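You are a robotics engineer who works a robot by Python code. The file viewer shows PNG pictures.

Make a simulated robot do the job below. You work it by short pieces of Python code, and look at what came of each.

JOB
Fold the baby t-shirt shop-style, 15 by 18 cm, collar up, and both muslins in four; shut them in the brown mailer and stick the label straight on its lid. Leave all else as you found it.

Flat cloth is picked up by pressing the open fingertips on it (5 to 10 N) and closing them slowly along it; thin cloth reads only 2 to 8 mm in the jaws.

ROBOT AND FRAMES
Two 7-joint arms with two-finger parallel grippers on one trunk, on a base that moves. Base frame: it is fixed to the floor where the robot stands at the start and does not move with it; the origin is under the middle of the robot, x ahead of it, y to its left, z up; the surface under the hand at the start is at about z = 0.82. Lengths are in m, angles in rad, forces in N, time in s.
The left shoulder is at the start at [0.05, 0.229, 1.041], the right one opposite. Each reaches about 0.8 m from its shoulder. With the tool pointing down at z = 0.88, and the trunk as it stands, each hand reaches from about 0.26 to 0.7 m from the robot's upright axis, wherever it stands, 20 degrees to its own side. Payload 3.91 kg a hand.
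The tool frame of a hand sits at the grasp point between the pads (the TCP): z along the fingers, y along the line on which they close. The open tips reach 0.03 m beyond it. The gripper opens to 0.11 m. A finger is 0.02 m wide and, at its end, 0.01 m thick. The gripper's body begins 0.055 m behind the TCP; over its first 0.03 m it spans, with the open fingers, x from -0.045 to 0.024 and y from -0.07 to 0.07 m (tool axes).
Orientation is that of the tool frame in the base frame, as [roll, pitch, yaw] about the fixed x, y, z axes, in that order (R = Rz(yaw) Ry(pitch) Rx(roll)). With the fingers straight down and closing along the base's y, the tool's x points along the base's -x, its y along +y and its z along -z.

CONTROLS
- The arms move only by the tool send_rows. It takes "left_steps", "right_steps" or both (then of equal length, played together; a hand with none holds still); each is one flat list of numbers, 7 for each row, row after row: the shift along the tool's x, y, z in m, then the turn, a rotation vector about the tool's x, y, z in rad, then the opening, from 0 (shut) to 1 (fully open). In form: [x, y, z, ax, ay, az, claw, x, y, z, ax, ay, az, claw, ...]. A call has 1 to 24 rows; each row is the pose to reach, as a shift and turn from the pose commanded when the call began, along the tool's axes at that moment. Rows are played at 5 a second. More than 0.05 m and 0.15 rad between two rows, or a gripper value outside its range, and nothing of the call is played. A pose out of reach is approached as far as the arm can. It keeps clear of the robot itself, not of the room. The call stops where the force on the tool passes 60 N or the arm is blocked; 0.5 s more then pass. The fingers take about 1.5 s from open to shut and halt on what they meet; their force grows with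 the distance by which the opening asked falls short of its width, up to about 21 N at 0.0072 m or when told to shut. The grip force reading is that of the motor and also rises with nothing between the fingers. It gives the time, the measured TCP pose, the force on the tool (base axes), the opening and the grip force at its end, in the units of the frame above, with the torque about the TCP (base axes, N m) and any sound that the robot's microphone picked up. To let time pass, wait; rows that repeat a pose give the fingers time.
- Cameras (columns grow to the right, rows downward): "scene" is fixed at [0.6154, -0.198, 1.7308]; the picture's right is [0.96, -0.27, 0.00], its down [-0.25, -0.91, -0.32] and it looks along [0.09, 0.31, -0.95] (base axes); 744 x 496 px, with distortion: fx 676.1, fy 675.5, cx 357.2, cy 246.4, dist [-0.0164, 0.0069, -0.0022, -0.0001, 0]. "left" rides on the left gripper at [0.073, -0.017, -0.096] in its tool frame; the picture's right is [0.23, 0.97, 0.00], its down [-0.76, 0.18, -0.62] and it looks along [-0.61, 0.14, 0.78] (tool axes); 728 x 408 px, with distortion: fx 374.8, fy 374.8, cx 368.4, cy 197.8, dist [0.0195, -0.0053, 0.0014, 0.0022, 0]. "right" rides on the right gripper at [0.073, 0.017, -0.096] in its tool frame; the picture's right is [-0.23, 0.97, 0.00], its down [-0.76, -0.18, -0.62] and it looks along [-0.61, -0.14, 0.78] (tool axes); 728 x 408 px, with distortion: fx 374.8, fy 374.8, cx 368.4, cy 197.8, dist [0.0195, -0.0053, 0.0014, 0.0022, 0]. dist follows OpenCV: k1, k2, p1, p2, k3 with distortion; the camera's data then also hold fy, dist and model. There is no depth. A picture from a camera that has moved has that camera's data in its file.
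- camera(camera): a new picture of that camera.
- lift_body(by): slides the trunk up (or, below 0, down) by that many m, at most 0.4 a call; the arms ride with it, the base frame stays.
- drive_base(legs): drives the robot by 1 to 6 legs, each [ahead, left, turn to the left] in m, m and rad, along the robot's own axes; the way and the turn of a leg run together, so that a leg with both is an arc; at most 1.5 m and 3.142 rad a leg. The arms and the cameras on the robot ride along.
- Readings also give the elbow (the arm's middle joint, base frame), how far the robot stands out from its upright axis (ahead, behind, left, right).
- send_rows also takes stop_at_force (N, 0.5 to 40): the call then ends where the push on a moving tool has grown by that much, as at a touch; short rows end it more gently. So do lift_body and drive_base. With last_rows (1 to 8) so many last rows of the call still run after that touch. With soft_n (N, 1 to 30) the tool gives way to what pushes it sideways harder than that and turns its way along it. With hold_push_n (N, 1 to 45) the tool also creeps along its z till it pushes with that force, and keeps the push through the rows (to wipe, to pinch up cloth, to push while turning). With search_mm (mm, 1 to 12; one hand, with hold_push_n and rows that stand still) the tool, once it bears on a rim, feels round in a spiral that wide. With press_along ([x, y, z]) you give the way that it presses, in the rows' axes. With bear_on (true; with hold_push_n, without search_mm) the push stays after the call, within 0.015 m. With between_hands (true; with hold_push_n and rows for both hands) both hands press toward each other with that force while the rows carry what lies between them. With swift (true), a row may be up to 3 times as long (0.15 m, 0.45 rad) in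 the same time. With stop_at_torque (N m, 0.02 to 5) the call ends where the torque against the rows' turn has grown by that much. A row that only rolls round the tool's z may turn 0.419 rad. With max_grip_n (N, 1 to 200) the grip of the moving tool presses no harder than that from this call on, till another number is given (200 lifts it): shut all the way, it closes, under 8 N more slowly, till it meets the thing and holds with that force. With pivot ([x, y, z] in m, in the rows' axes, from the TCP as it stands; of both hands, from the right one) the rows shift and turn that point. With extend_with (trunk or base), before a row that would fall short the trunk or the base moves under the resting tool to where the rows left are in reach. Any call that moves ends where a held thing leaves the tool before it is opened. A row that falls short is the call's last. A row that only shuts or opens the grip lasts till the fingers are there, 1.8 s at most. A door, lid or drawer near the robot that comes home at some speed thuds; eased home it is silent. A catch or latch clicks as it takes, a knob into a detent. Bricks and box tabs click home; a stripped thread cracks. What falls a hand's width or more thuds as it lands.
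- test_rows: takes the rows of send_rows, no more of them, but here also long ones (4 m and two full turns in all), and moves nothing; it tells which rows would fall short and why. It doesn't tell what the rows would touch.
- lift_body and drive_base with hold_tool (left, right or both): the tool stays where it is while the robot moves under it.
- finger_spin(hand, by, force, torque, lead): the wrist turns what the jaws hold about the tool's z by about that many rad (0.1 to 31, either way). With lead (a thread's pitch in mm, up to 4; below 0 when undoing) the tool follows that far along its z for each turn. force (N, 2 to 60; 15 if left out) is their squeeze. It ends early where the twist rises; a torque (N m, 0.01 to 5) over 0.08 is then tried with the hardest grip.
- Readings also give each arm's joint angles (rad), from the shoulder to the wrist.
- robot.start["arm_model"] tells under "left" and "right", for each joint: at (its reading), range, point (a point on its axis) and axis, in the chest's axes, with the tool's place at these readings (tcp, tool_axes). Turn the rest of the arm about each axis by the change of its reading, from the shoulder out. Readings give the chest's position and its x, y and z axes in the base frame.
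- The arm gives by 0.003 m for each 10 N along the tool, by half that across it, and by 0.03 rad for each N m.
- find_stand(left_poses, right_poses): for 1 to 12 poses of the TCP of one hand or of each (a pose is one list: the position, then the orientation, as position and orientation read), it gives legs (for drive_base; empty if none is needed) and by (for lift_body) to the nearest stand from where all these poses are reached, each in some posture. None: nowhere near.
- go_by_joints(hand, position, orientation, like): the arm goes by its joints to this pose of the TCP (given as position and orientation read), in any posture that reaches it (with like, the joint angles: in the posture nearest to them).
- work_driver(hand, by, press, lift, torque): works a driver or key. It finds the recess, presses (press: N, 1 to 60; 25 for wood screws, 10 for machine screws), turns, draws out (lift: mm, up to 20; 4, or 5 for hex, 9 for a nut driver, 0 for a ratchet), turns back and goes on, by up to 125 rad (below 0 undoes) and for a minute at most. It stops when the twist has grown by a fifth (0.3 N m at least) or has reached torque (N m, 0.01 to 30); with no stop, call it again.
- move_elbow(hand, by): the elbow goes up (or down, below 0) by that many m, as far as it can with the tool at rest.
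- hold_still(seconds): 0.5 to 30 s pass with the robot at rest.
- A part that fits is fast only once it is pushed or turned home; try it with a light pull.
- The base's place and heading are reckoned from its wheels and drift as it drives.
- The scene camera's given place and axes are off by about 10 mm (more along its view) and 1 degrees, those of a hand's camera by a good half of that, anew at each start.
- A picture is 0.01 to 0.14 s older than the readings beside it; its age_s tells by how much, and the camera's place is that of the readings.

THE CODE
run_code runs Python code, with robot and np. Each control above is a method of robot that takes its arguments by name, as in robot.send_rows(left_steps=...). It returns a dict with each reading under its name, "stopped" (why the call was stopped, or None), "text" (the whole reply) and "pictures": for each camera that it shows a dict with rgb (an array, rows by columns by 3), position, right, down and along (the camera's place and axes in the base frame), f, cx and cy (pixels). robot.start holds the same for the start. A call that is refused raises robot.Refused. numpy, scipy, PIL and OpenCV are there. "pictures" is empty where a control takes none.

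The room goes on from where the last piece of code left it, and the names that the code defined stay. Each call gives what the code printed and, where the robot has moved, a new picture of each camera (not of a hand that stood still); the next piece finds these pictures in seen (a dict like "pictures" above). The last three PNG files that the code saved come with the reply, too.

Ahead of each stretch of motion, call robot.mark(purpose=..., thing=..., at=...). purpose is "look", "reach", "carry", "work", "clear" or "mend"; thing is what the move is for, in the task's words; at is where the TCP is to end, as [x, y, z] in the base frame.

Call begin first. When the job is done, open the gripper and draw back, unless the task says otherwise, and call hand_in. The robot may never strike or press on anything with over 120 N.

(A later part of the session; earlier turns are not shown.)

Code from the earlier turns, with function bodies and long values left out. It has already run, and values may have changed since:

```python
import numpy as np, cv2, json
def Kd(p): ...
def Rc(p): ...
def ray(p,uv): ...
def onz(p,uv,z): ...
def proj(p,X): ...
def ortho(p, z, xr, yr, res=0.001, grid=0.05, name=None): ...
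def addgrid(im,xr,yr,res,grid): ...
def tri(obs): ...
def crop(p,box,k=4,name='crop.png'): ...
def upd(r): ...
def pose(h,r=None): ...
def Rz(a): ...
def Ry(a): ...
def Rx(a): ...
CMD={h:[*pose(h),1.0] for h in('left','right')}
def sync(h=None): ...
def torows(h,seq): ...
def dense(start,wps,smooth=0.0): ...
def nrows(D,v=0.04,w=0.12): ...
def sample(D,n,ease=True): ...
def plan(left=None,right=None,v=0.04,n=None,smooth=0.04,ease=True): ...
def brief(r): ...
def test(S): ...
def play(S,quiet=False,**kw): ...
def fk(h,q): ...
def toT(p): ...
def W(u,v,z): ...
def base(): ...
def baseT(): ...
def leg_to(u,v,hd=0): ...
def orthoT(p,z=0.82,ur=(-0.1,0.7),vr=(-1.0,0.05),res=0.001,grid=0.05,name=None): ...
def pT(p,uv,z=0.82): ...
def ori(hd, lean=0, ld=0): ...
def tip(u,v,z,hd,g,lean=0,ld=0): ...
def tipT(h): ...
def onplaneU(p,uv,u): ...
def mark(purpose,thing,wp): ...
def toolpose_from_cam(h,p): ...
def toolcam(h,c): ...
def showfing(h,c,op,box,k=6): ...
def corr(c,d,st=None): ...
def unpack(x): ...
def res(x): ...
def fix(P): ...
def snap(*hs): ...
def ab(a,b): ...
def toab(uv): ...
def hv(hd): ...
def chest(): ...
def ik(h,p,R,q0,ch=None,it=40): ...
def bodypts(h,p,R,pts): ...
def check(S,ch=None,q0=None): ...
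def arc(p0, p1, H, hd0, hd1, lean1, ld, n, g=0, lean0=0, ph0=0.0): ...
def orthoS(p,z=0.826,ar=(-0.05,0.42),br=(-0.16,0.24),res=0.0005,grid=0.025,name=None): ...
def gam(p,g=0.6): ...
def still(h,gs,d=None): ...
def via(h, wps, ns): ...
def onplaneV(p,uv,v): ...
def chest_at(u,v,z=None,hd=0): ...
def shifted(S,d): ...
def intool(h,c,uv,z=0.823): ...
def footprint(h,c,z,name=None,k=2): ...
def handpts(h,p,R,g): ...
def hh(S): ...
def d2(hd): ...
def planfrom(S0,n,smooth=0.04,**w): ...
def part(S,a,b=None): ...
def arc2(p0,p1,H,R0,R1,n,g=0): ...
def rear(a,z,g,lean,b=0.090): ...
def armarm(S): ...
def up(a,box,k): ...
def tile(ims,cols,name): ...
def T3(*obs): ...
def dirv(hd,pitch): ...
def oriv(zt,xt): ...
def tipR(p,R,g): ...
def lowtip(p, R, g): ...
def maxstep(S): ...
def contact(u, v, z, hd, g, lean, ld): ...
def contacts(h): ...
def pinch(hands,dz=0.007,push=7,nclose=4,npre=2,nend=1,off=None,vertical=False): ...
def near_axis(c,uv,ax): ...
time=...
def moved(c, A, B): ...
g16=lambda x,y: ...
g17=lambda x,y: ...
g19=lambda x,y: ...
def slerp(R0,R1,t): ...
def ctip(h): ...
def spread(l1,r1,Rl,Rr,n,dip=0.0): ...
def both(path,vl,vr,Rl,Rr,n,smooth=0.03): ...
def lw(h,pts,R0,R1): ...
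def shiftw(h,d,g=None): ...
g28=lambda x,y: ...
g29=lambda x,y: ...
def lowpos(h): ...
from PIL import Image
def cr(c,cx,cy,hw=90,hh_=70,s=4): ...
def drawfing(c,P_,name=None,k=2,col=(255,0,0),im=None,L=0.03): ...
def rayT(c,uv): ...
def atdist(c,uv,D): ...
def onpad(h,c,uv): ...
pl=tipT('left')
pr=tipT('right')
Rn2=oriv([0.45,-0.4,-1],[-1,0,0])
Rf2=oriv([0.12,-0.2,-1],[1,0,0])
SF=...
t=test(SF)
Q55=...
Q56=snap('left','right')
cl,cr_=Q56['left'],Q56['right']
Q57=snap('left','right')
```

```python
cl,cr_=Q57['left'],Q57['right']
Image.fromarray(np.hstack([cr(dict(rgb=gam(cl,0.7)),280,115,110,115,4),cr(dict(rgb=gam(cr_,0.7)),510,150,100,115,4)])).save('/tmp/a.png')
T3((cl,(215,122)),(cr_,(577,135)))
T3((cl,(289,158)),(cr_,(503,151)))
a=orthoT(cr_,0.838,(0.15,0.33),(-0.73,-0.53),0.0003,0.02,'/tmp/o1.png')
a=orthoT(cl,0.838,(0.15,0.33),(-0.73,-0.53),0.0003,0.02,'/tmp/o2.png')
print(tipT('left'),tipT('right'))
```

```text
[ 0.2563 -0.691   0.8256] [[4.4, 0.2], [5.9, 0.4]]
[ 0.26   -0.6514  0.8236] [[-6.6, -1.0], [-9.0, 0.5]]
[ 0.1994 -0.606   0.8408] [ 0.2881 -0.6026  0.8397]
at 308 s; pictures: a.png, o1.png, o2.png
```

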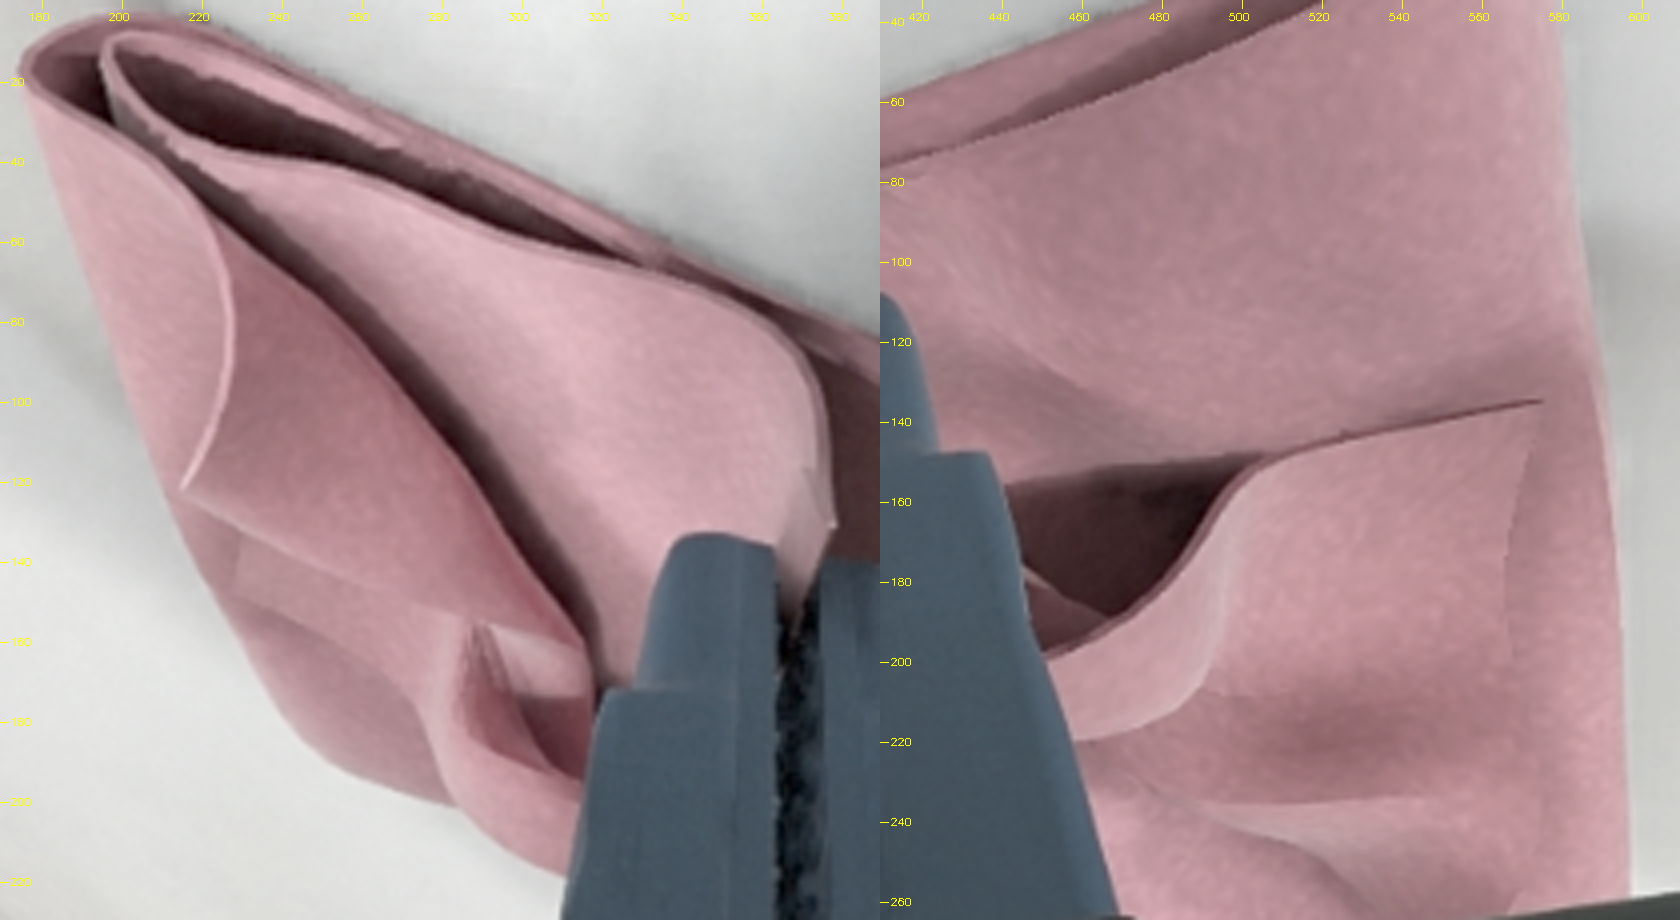

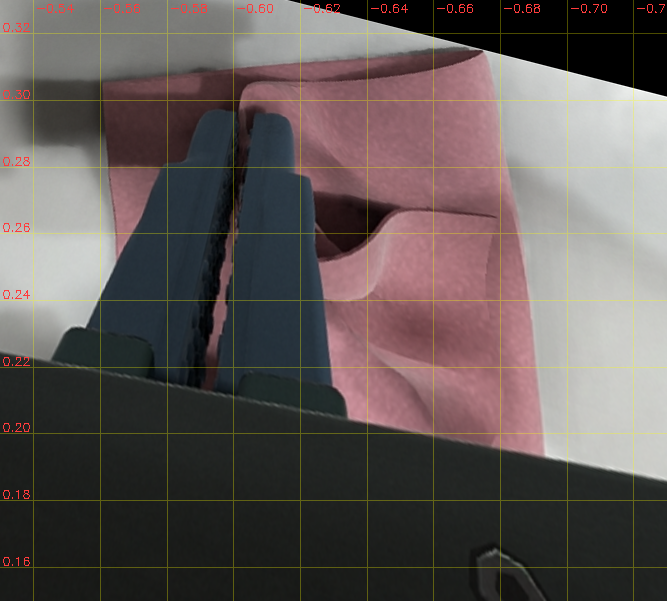

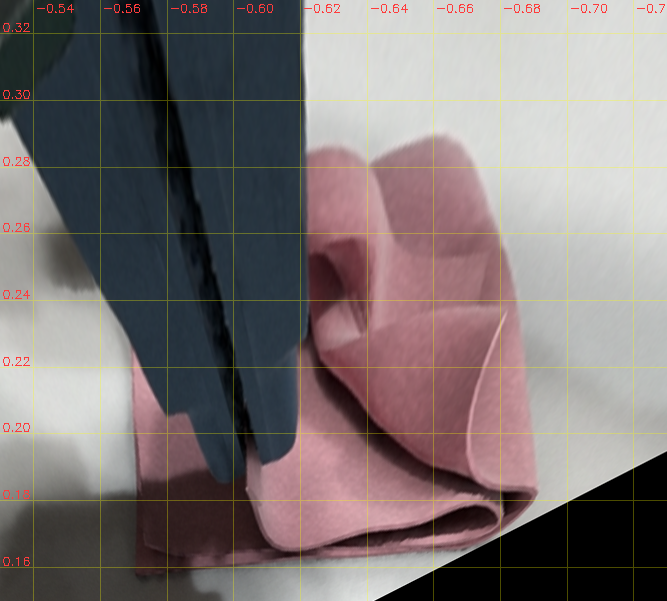

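```python
lpL=lowpos('left')+np.array([0.001,-0.008,0]); lpR=lowpos('right')+np.array([0,0.0,0])
S={'left':via('left',[lowtip(lpL,Rn2,0.02)],[3]),'right':via('right',[lowtip(lpR,Rf2,0.02)],[3])}
S=planfrom(S,4,left=[lowtip(lpL+[-0.005,0.012,0.018],Rn2,0.025),lowtip(lpL+[-0.012,0.035,0.04],Rn2,0.025)],right=[lowtip(lpR+[0,0.01,0.018],Rf2,0.025),lowtip(lpR+[0,0.03,0.04],Rf2,0.025)])
PL=tip(0.238,-0.655,0.895,45,0.028,8,45); PR=tip(0.37,-0.76,0.96,-190,0.03,10,0)
S2=planfrom(S,14,left=[tip(0.19,-0.59,0.91,15,0.028,20,-20),PL],right=[tip(0.31,-0.62,0.925,-180,0.03,10,-30),PR])
S2['left']=S2['left'][:7]+sample(dense(S['left'][-1],[tip(0.185,-0.585,0.905,10,0.028,24,-25),tip(0.20,-0.62,0.91,30,0.028,15,0),PL],0.04),14)
maxstep(S2); t=test(S2); check(S2); hh(S2); armarm(S2)
```

```text
left maxstep 0.016 0.075
right maxstep 0.018 0.034
every row is in reach
left ikerr 0.0001 {'lid': (0.087, 20), 'wall': (0.056, 2), 'printer': (0.217, 0), 'shelf': (0.187, 6)} lowest body z 0.887 q [ 1.05  0.23 -1.25  1.67  0.95 -1.86  2.07] elbow [ 0.1237 -0.3962  1.0568]
right ikerr 0.0001 {'lid': (0.076, 6), 'wall': (0.17, 6), 'printer': (0.143, 6), 'shelf': (0.536, 6)} lowest body z 0.903 q [ 1.4   0.35 -1.38  1.34 -1.9   1.56  1.13] elbow [ 0.1432 -0.9932  1.1541]
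hand-hand min 0.024 at 2
arm-arm min 0.024 at 2
at 308 s; pictures: scene
```

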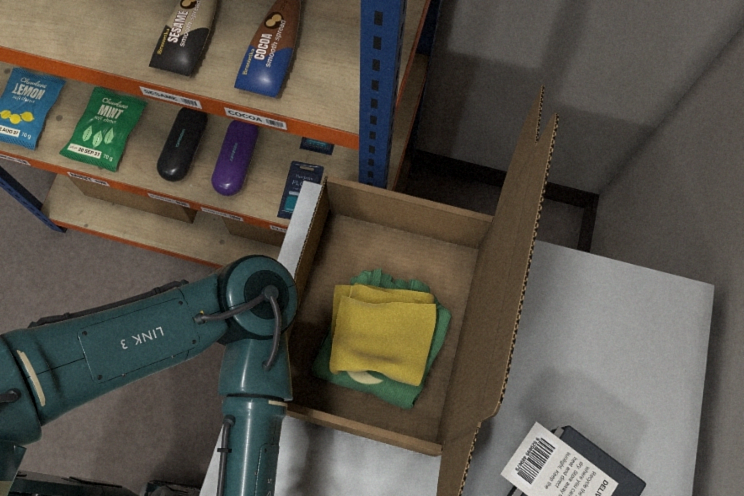

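```python
mark('clear','pink muslin',S2['left'][8])
r=play(part(S2,0,9)); time.sleep(0.3)
Q58=snap('left','right')
a=orthoT(Q58['right'],0.83,(0.15,0.33),(-0.73,-0.53),0.0003,0.02,'/tmp/o1.png')
a=orthoT(Q58['left'],0.83,(0.15,0.33),(-0.73,-0.53),0.0003,0.02,'/tmp/o2.png')
```

```text
t=310.3 stop=None
 left: T=[ 0.1758 -0.5789  0.919 ] F=[0.1, 0.1, -0.5] open=0.0257 gf=0.1 q=[0.934, 0.808, -1.346, 2.292, 0.733, -1.337, 1.571]
 right: T=[ 0.2915 -0.5898  0.9245] F=[0.0, -0.3, -0.1] open=0.0257 gf=0.1 q=[1.339, -0.168, -1.546, 1.054, -1.979, 1.616, 1.208]
 left joints allow a turn about the tool's z of: [5.411, -2.443]
 right joints allow a turn about the tool's z of: [1.92, -4.189]
 stops so far: 1
at 310 s; pictures: scene, right, left, o1.png, o2.png
```

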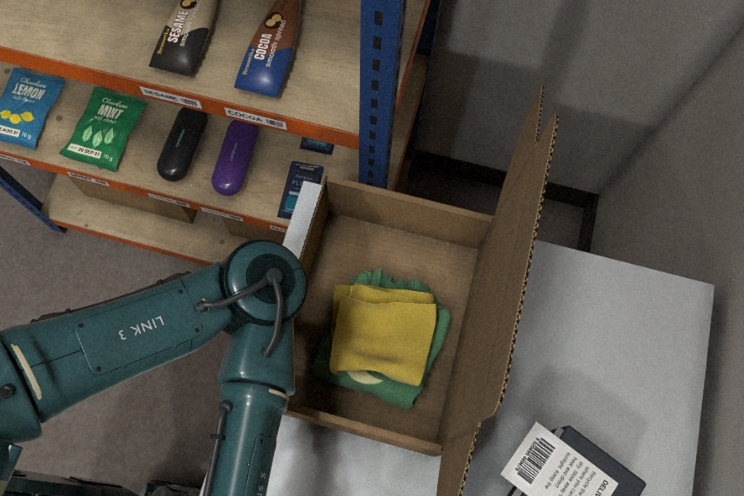

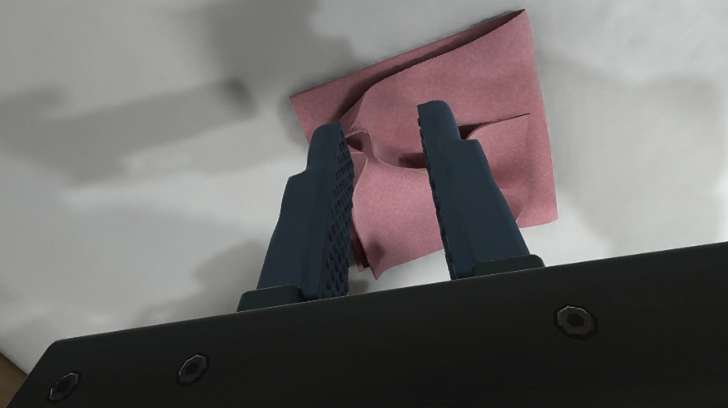

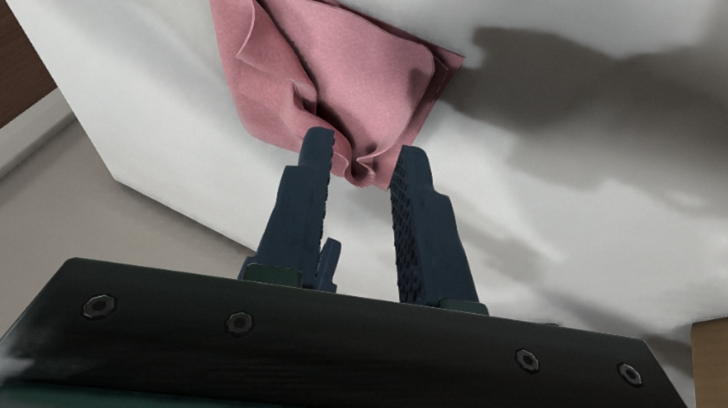

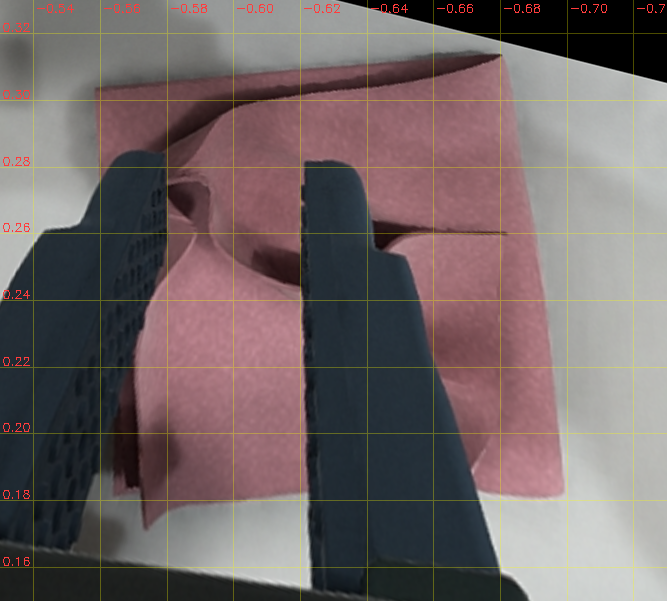

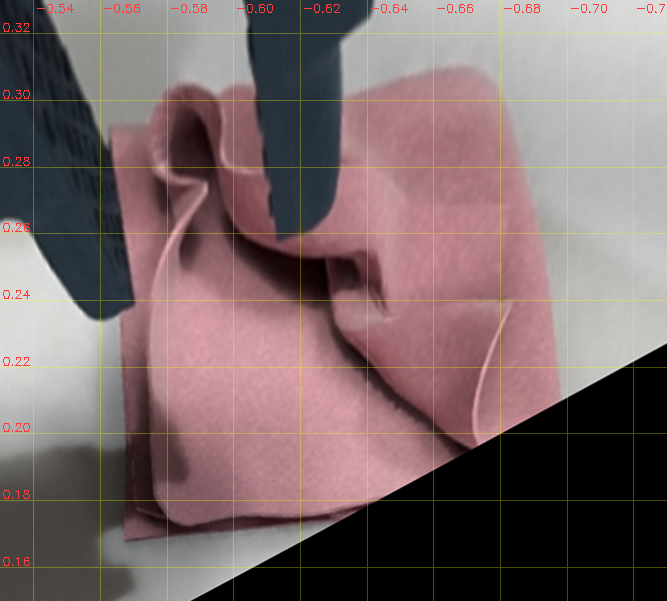

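```python
PL=tip(0.243,-0.663,0.866,45,0.028,5,45)
S={'left':sample(dense(tuple(CMD['left']),[tip(0.205,-0.615,0.90,25,0.028,15,0),PL],0.04),12),'right':S2['right'][9:]}
maxstep(S); t=test(S); hh(S); armarm(S)
if 'every row' in t['text']:
    mark('mend','pink muslin',PL)
    r=play(S)
    Q59=snap('left','right')
    footprint('left',Q59['left'],0.83,'/tmp/a.png'); print(tipT('left'))
    a=orthoT(Q59['left'],0.83,(0.15,0.33),(-0.73,-0.53),0.0003,0.02,'/tmp/o2.png')
```

```text
left maxstep 0.015 0.078
right maxstep 0.018 0.034
every row is in reach
hand-hand min 0.047 at 11
arm-arm min 0.047 at 11
t=313.1 stop=None
 left: T=[ 0.2417 -0.6641  0.8929] F=[-0.3, 0.1, -0.5] open=0.0285 gf=0.0 q=[1.011, 0.204, -1.25, 1.567, 0.944, -1.785, 2.011]
 right: T=[ 0.3652 -0.7599  0.9873] F=[-0.3, 0.0, -0.1] open=0.0288 gf=0.1 q=[1.4, 0.349, -1.391, 1.335, -1.897, 1.55, 1.124]
 left joints allow a turn about the tool's z of: [5.061, -1.222]
 right joints allow a turn about the tool's z of: [1.92, -4.014]
 stops so far: 1
[ 0.2431 -0.6619  0.863 ]
at 313 s; pictures: scene, right, left, a.png, o2.png
```

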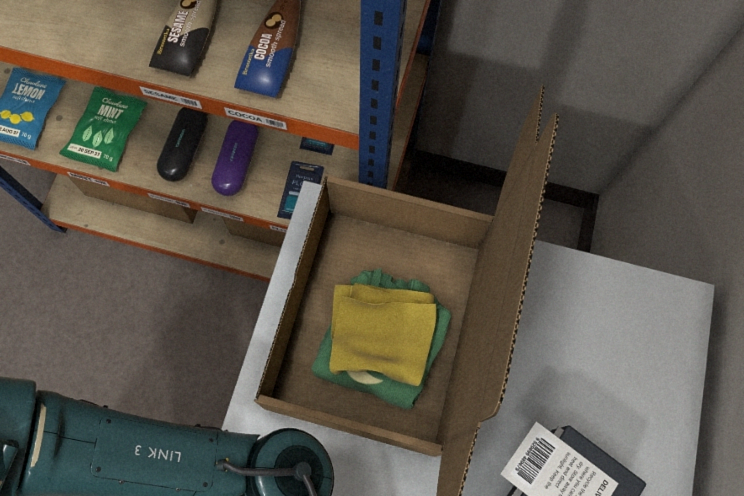

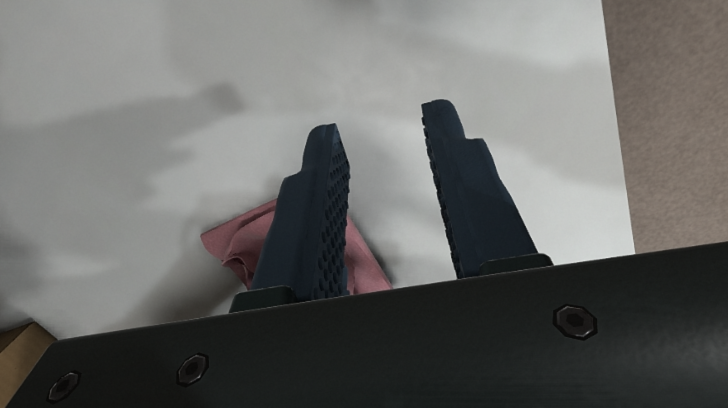

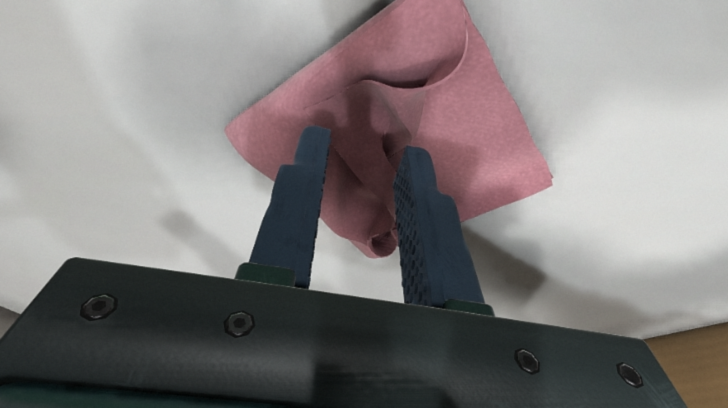

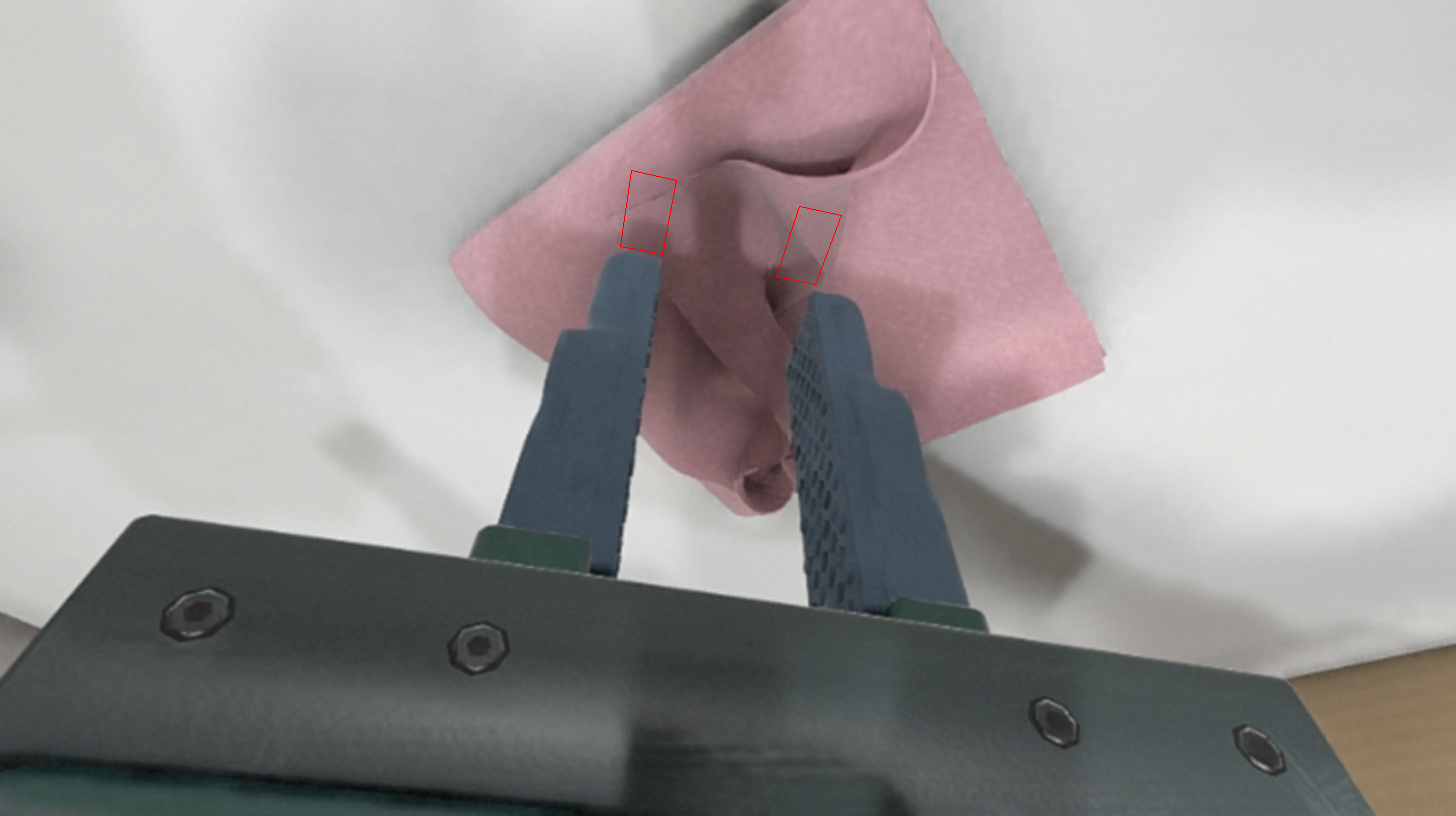

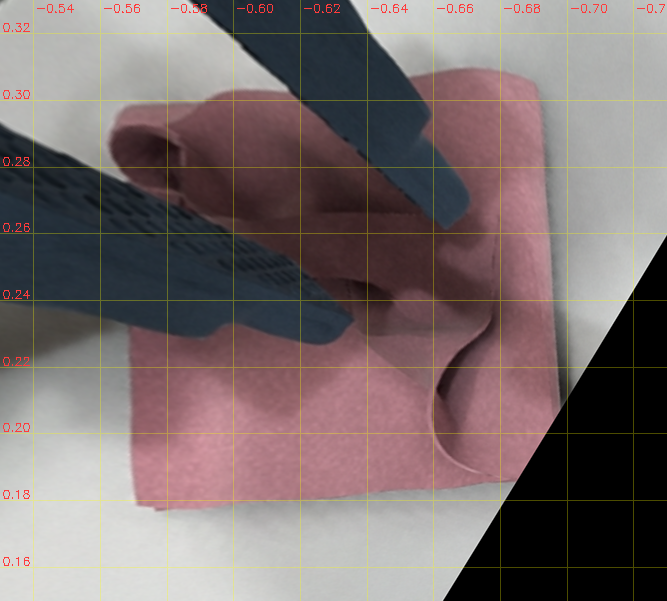

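```python
G=tip(0.2465,-0.664,0.841,45,0.027,3,45)
mark('mend','pink muslin',G)
r=play({'left':via('left',[G],[3])})
r=pinch({'left':-45},dz=0.009,push=4,nclose=4)
Q60=snap('left')
Image.fromarray(cr(dict(rgb=gam(Q60['left'],0.6)),370,140,180,120,4)).save('/tmp/a.png')
```

```text
t=314.2 stop=None
 left: T=[ 0.2453 -0.6633  0.868 ] F=[0.0, -0.1, -0.5] open=0.0285 gf=0.1 q=[0.981, 0.213, -1.269, 1.511, 0.944, -1.703, 1.972]
 right: T=[ 0.3651 -0.7595  0.9871] F=[-0.5, -0.3, 0.1] open=0.0288 gf=0.1 q=[1.396, 0.347, -1.393, 1.333, -1.901, 1.548, 1.124]
 left joints allow a turn about the tool's z of: [5.061, -1.396]
 stops so far: 1
t=315.9 stop=None
 left: T=[ 0.2533 -0.6715  0.8532] F=[-0.2, 1.3, 3.3] open=0.0019 gf=20.5 q=[0.972, 0.175, -1.281, 1.429, 0.92, -1.665, 1.944]
 right: T=[ 0.3646 -0.7595  0.9871] F=[-0.4, -0.4, 0.2] open=0.0288 gf=0.1 q=[1.396, 0.347, -1.393, 1.333, -1.901, 1.548, 1.124]
 left joints allow a turn about the tool's z of: [5.061, -1.571]
 stops so far: 1
left tip [ 0.2541 -0.6702  0.8232]
at 316 s; pictures: scene, left, a.png
```

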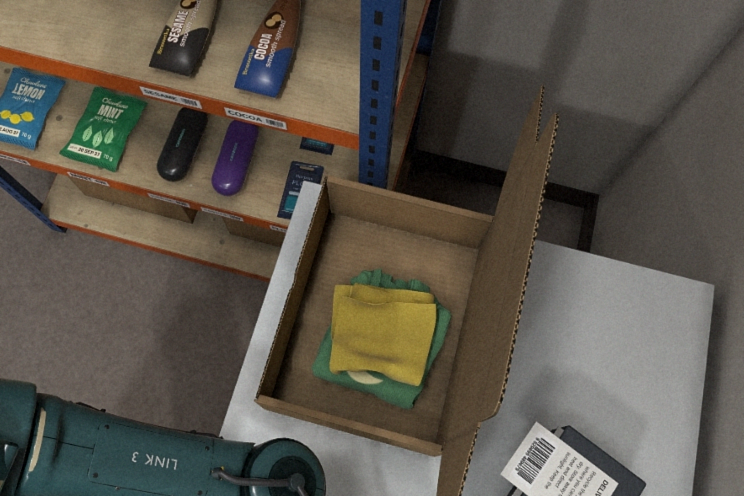

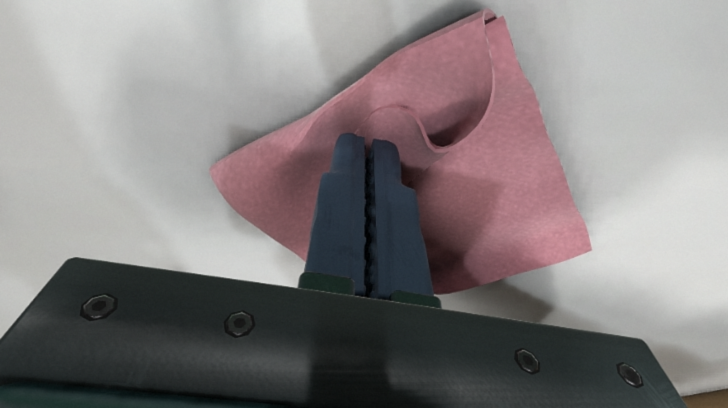

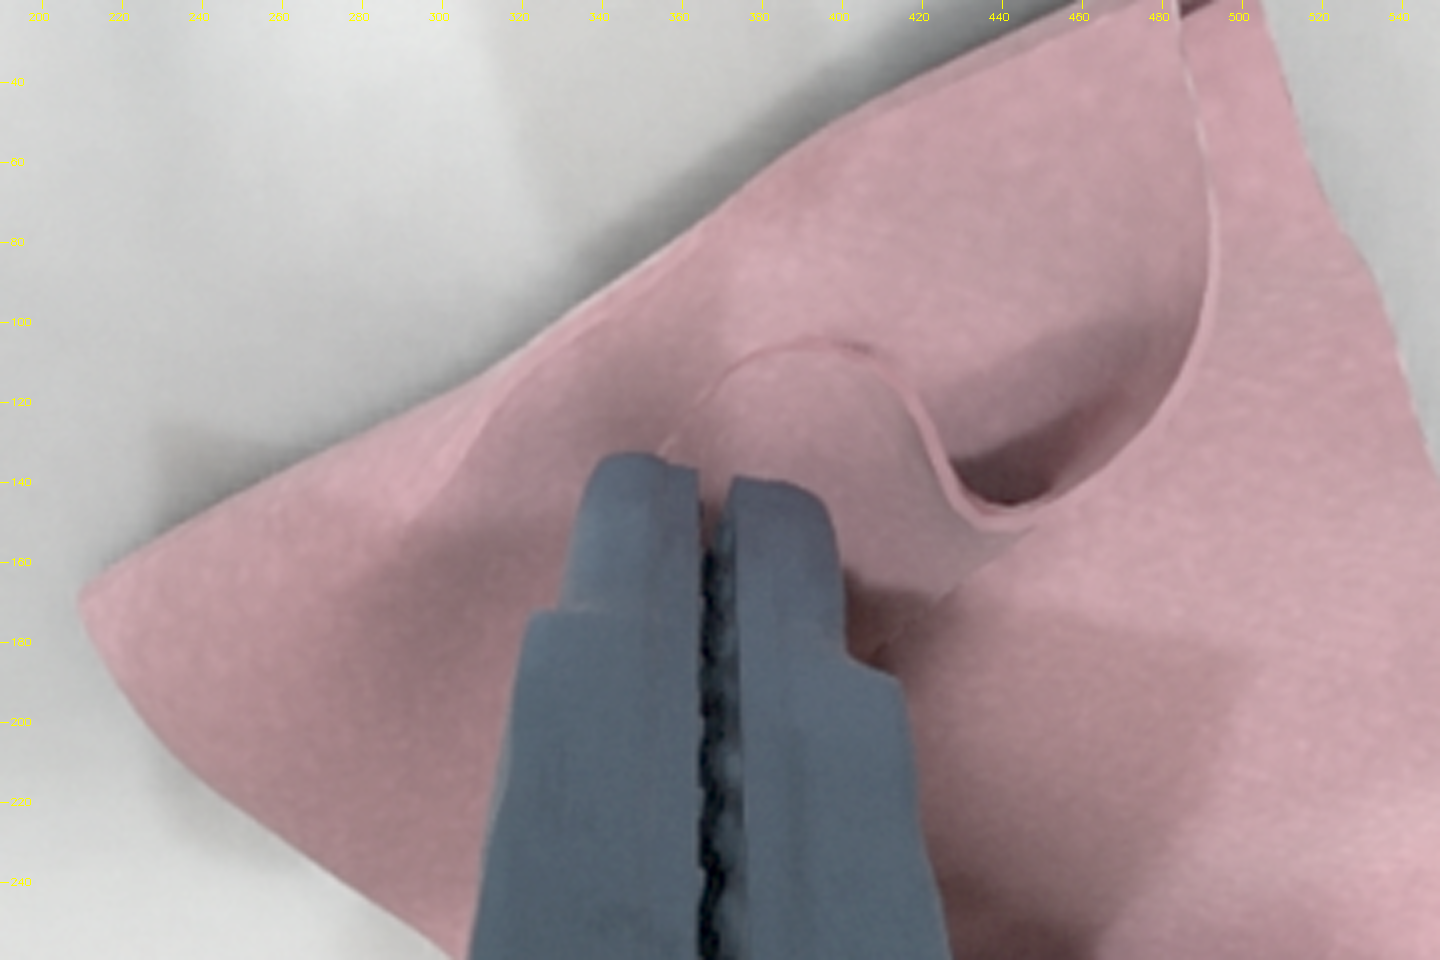

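```python
pl=tipT('left'); Re=ori(40,25,-45)
SF={'left':arc2(pl+[0,0,0.004],(0.194,-0.587,0.843),0.032,CMD['left'][1],Re,10)}
maxstep(SF); t=test(SF); check(SF)
if 'every row' in t['text']:
    mark('mend','pink muslin',SF['left'][-1])
    r=play(part(SF,0,4))
    Q61=snap('left','right')
```

```text
left maxstep 0.016 0.058
every row is in reach
left ikerr 0.0 {'lid': (0.095, 0), 'wall': (0.044, 7), 'printer': (0.209, 9), 'shelf': (0.206, 9)} lowest body z 0.887 q [ 0.71  0.77 -1.19  2.14  0.74 -1.26  1.95] elbow [ 0.0138 -0.2436  1.0293]
t=317.1 stop=None
 left: T=[ 0.228  -0.6365  0.8903] F=[0.1, 0.0, -0.6] open=0.0019 gf=20.9 q=[0.923, 0.396, -1.211, 1.801, 0.904, -1.637, 1.997]
 right: T=[ 0.3649 -0.7597  0.9869] F=[-0.3, -0.6, 0.3] open=0.0288 gf=0.2 q=[1.396, 0.347, -1.393, 1.333, -1.901, 1.548, 1.124]
 left joints allow a turn about the tool's z of: [5.236, -1.571]
 stops so far: 1
at 317 s; pictures: scene, left
```

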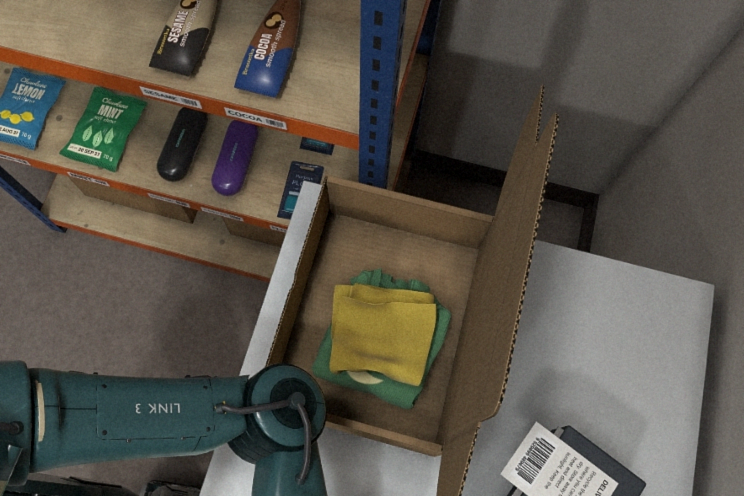

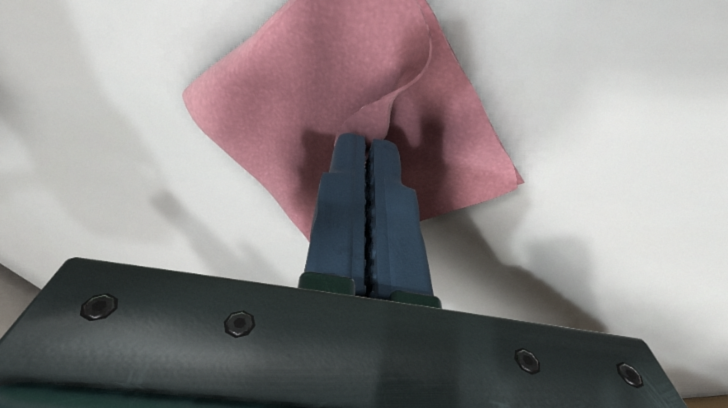

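```python
r=play(part(SF,4))
Q62=snap('left','right')
a=orthoT(Q62['left'],0.83,(0.15,0.33),(-0.73,-0.53),0.0003,0.02,'/tmp/o2.png')
Image.fromarray(Q62['right']['rgb']).save('/tmp/a.png'); print(tipT('left'))
```

```text
t=318.6 stop=None
 left: T=[ 0.1849 -0.5778  0.8691] F=[-0.1, -0.1, -0.4] open=0.0015 gf=21.0 q=[0.684, 0.766, -1.173, 2.142, 0.726, -1.269, 1.941]
 right: T=[ 0.3648 -0.7596  0.9869] F=[-0.7, -0.5, 0.2] open=0.0288 gf=0.1 q=[1.396, 0.347, -1.393, 1.333, -1.901, 1.548, 1.124]
 left joints allow a turn about the tool's z of: [5.934, -1.92]
 stops so far: 1
[ 0.1939 -0.5868  0.8419]
at 319 s; pictures: scene, left, o2.png, a.png
```

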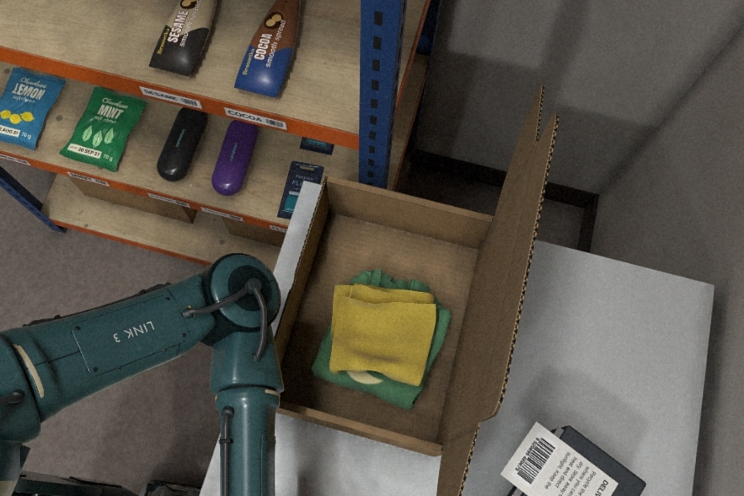

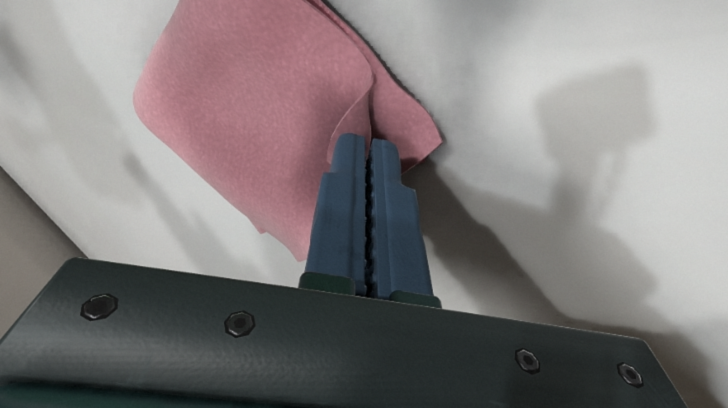

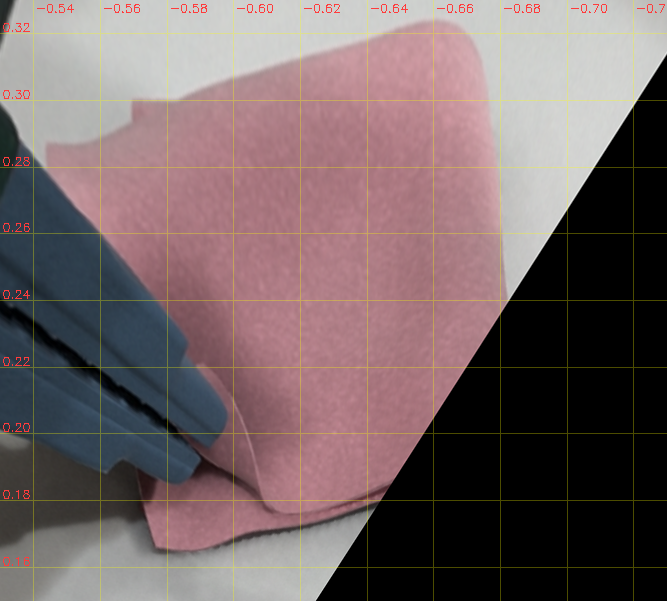

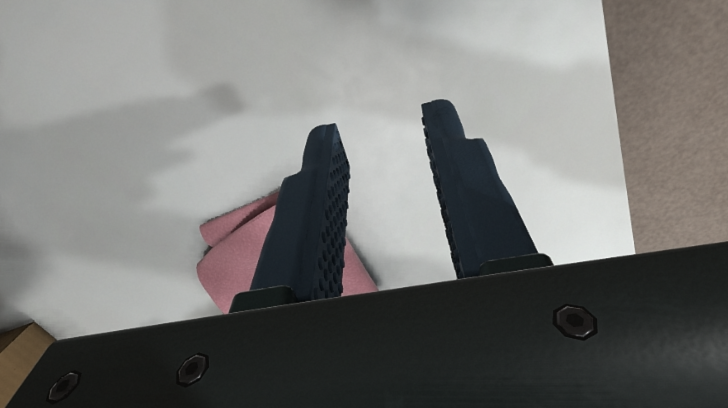

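```python
P1=tipR((0.202,-0.598,0.841),Re,0)
S={'left':via('left',[P1],[2])}
lp=np.array([0.2015,-0.5975,0.8405])
S['left']+= [lowtip(lp,Re,0.02*f) for f in (0.35,0.7,1)]
S=planfrom(S,4,left=[lowtip(lp+[-0.008,0.008,0.018],Re,0.025),lowtip(lp+[-0.022,0.022,0.045],Re,0.025)])
maxstep(S); t=test(S); check(S)
if 'every row' in t['text']:
    mark('clear','pink muslin',S['left'][-1])
    r=play(S); time.sleep(0.3)
    Q63=snap('left','right')
    a=orthoT(Q63['left'],0.83,(0.15,0.33),(-0.73,-0.53),0.0003,0.02,'/tmp/o2.png')
```

```text
left maxstep 0.016 0.0
every row is in reach
left ikerr 0.0001 {'lid': (0.129, 4), 'wall': (0.038, 4), 'printer': (0.209, 1), 'shelf': (0.201, 8)} lowest body z 0.885 q [ 0.75  0.79 -1.12  2.25  0.83 -1.38  1.98] elbow [ 0.021  -0.2393  1.041 ]
t=321.1 stop=None
 left: T=[ 0.1779 -0.5746  0.9166] F=[0.0, 0.1, -0.5] open=0.0257 gf=0.0 q=[0.764, 0.791, -1.126, 2.248, 0.827, -1.379, 1.986]
 right: T=[ 0.3648 -0.7596  0.9869] F=[-0.4, -0.5, 0.1] open=0.0288 gf=0.0 q=[1.398, 0.347, -1.391, 1.335, -1.899, 1.55, 1.124]
 left joints allow a turn about the tool's z of: [5.934, -1.92]
 stops so far: 1
at 321 s; pictures: scene, left, o2.png
```

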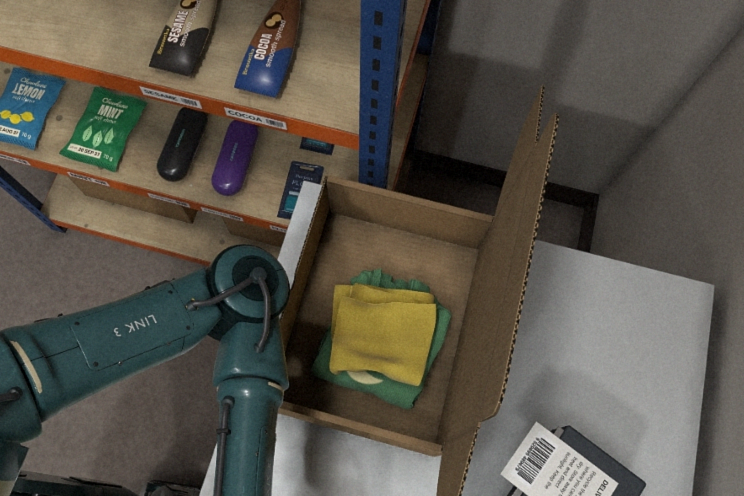

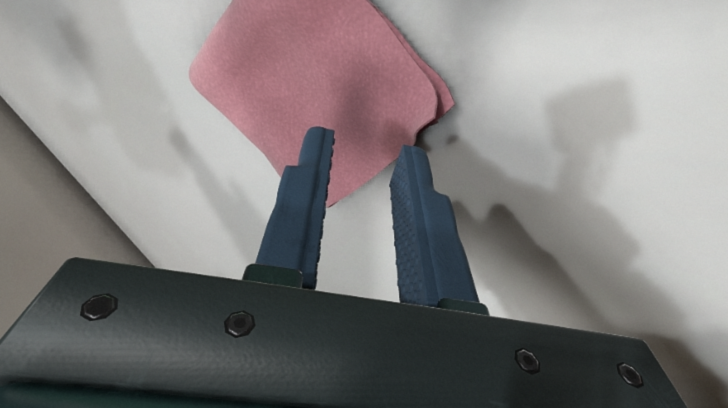

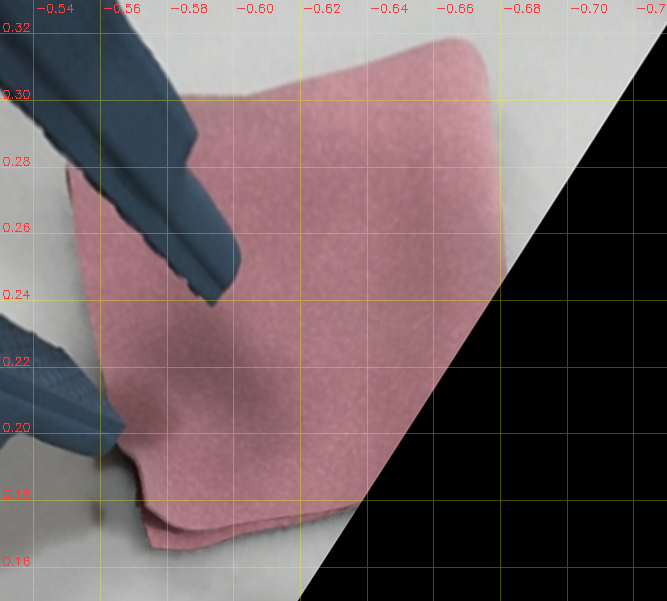

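```python
PL=tip(0.25,-0.666,0.868,8,0.05,4,98)
S=plan(left=[tip(0.22,-0.63,0.895,20,0.04,10,-30),PL],n=8)
maxstep(S); t=test(S); hh(S); armarm(S)
if 'every row' in t['text']:
    mark('reach','pink muslin',PL)
    r=play(S)
    Q64=snap('left')
    footprint('left',Q64['left'],0.821,'/tmp/a.png'); print(tipT('left'))
    a=orthoT(Q64['left'],0.828,(0.15,0.33),(-0.73,-0.53),0.0003,0.02,'/tmp/o2.png')
```

```text
left maxstep 0.021 0.112
every row is in reach
hand-hand min 0.026 at 7
arm-arm min 0.026 at 7
t=323.2 stop=None
 left: T=[ 0.25   -0.6681  0.8969] F=[-0.3, 0.0, -0.5] open=0.0484 gf=0.0 q=[1.105, 0.195, -1.33, 1.48, 1.089, -1.726, 1.356]
 right: T=[ 0.3648 -0.7595  0.9869] F=[-0.5, -0.5, 0.1] open=0.0288 gf=0.1 q=[1.398, 0.347, -1.391, 1.335, -1.899, 1.55, 1.126]
 left joints allow a turn about the tool's z of: [4.363, -1.92]
 stops so far: 1
[ 0.2496 -0.6661  0.867 ]
at 323 s; pictures: scene, left, a.png, o2.png
```

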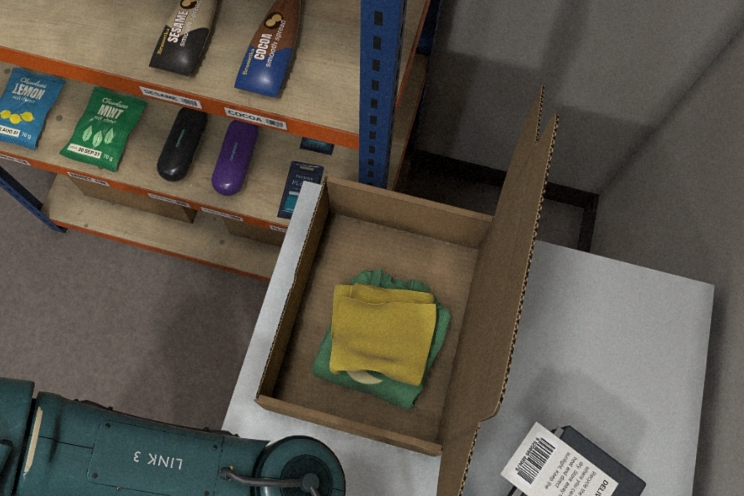

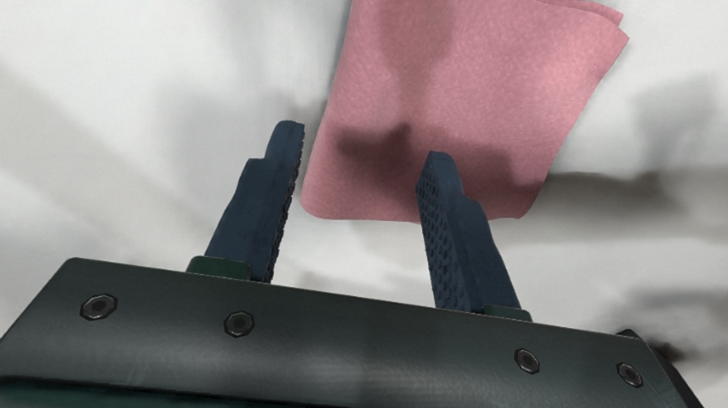

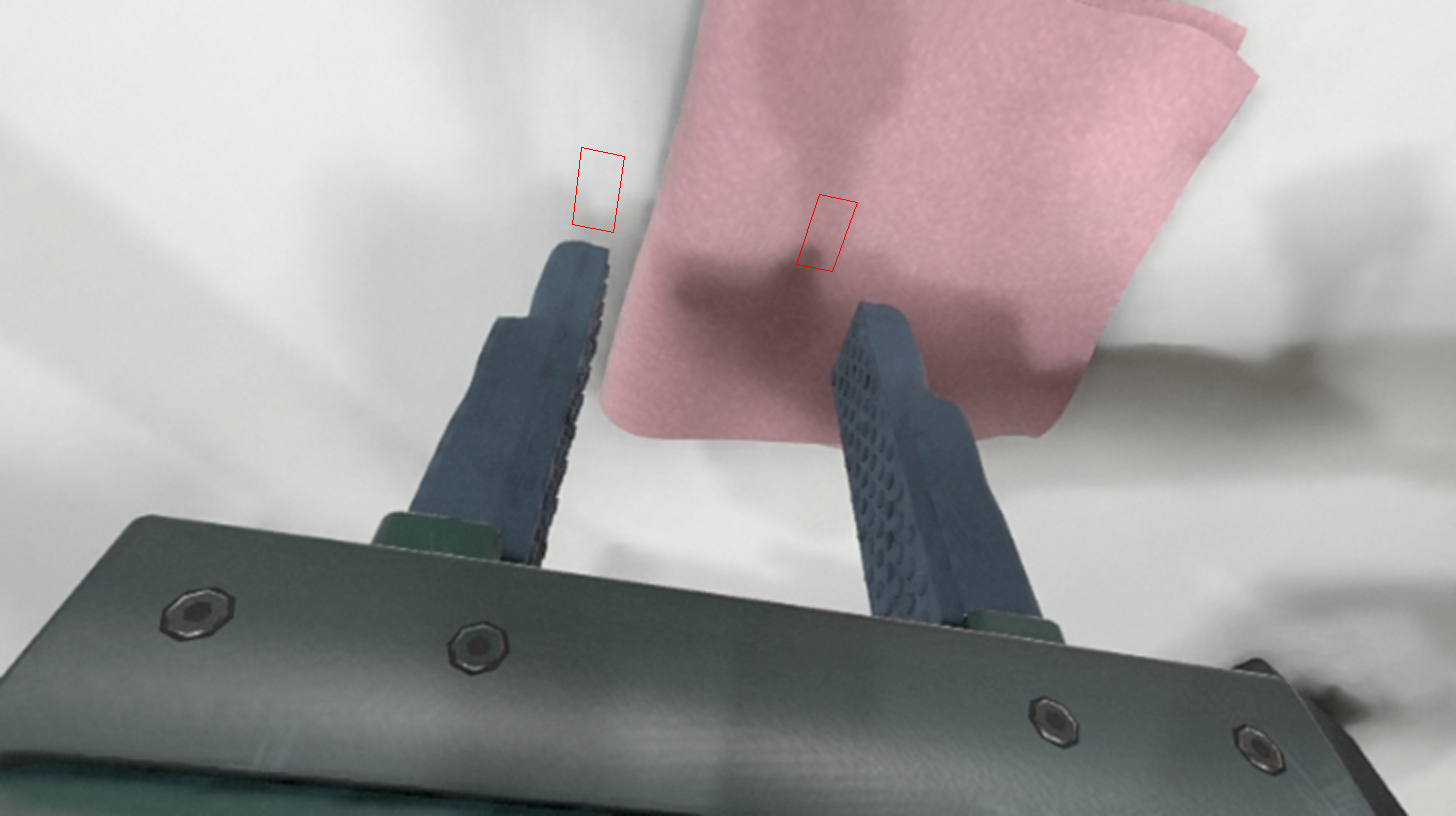

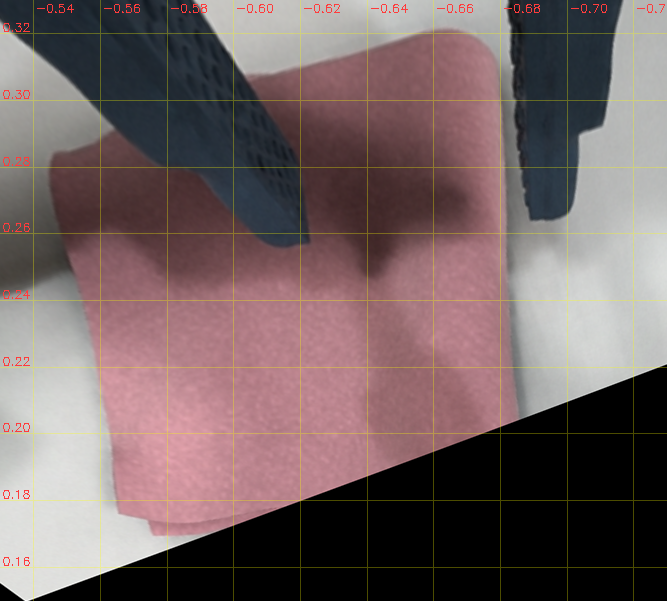

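```python
G=tip(0.247,-0.6635,0.832,4,0.05,3,94)
mark('reach','pink muslin',G)
S={'left':via('left',[G],[3])}; hh(S)
r=play(S,quiet=True); print(tipT('left'))
r=pinch({'left':94},dz=0.007,push=6,nclose=5)
Q65=snap('left')
```

```text
hand-hand min 0.03 at 0
[ 0.2468 -0.6632  0.8301]
t=326.4 stop=None
 left: T=[ 0.2461 -0.6426  0.8517] F=[-0.9, -1.4, 5.6] open=0.0084 gf=20.9 q=[1.044, 0.279, -1.384, 1.508, 1.047, -1.611, 1.257]
 right: T=[ 0.3645 -0.7596  0.9871] F=[-0.4, -0.6, 0.0] open=0.0288 gf=0.0 q=[1.398, 0.347, -1.391, 1.335, -1.899, 1.55, 1.124]
 left joints allow a turn about the tool's z of: [4.363, -2.443]
 stops so far: 1
left tip [ 0.246  -0.6411  0.8217]
at 326 s; pictures: scene, left
```

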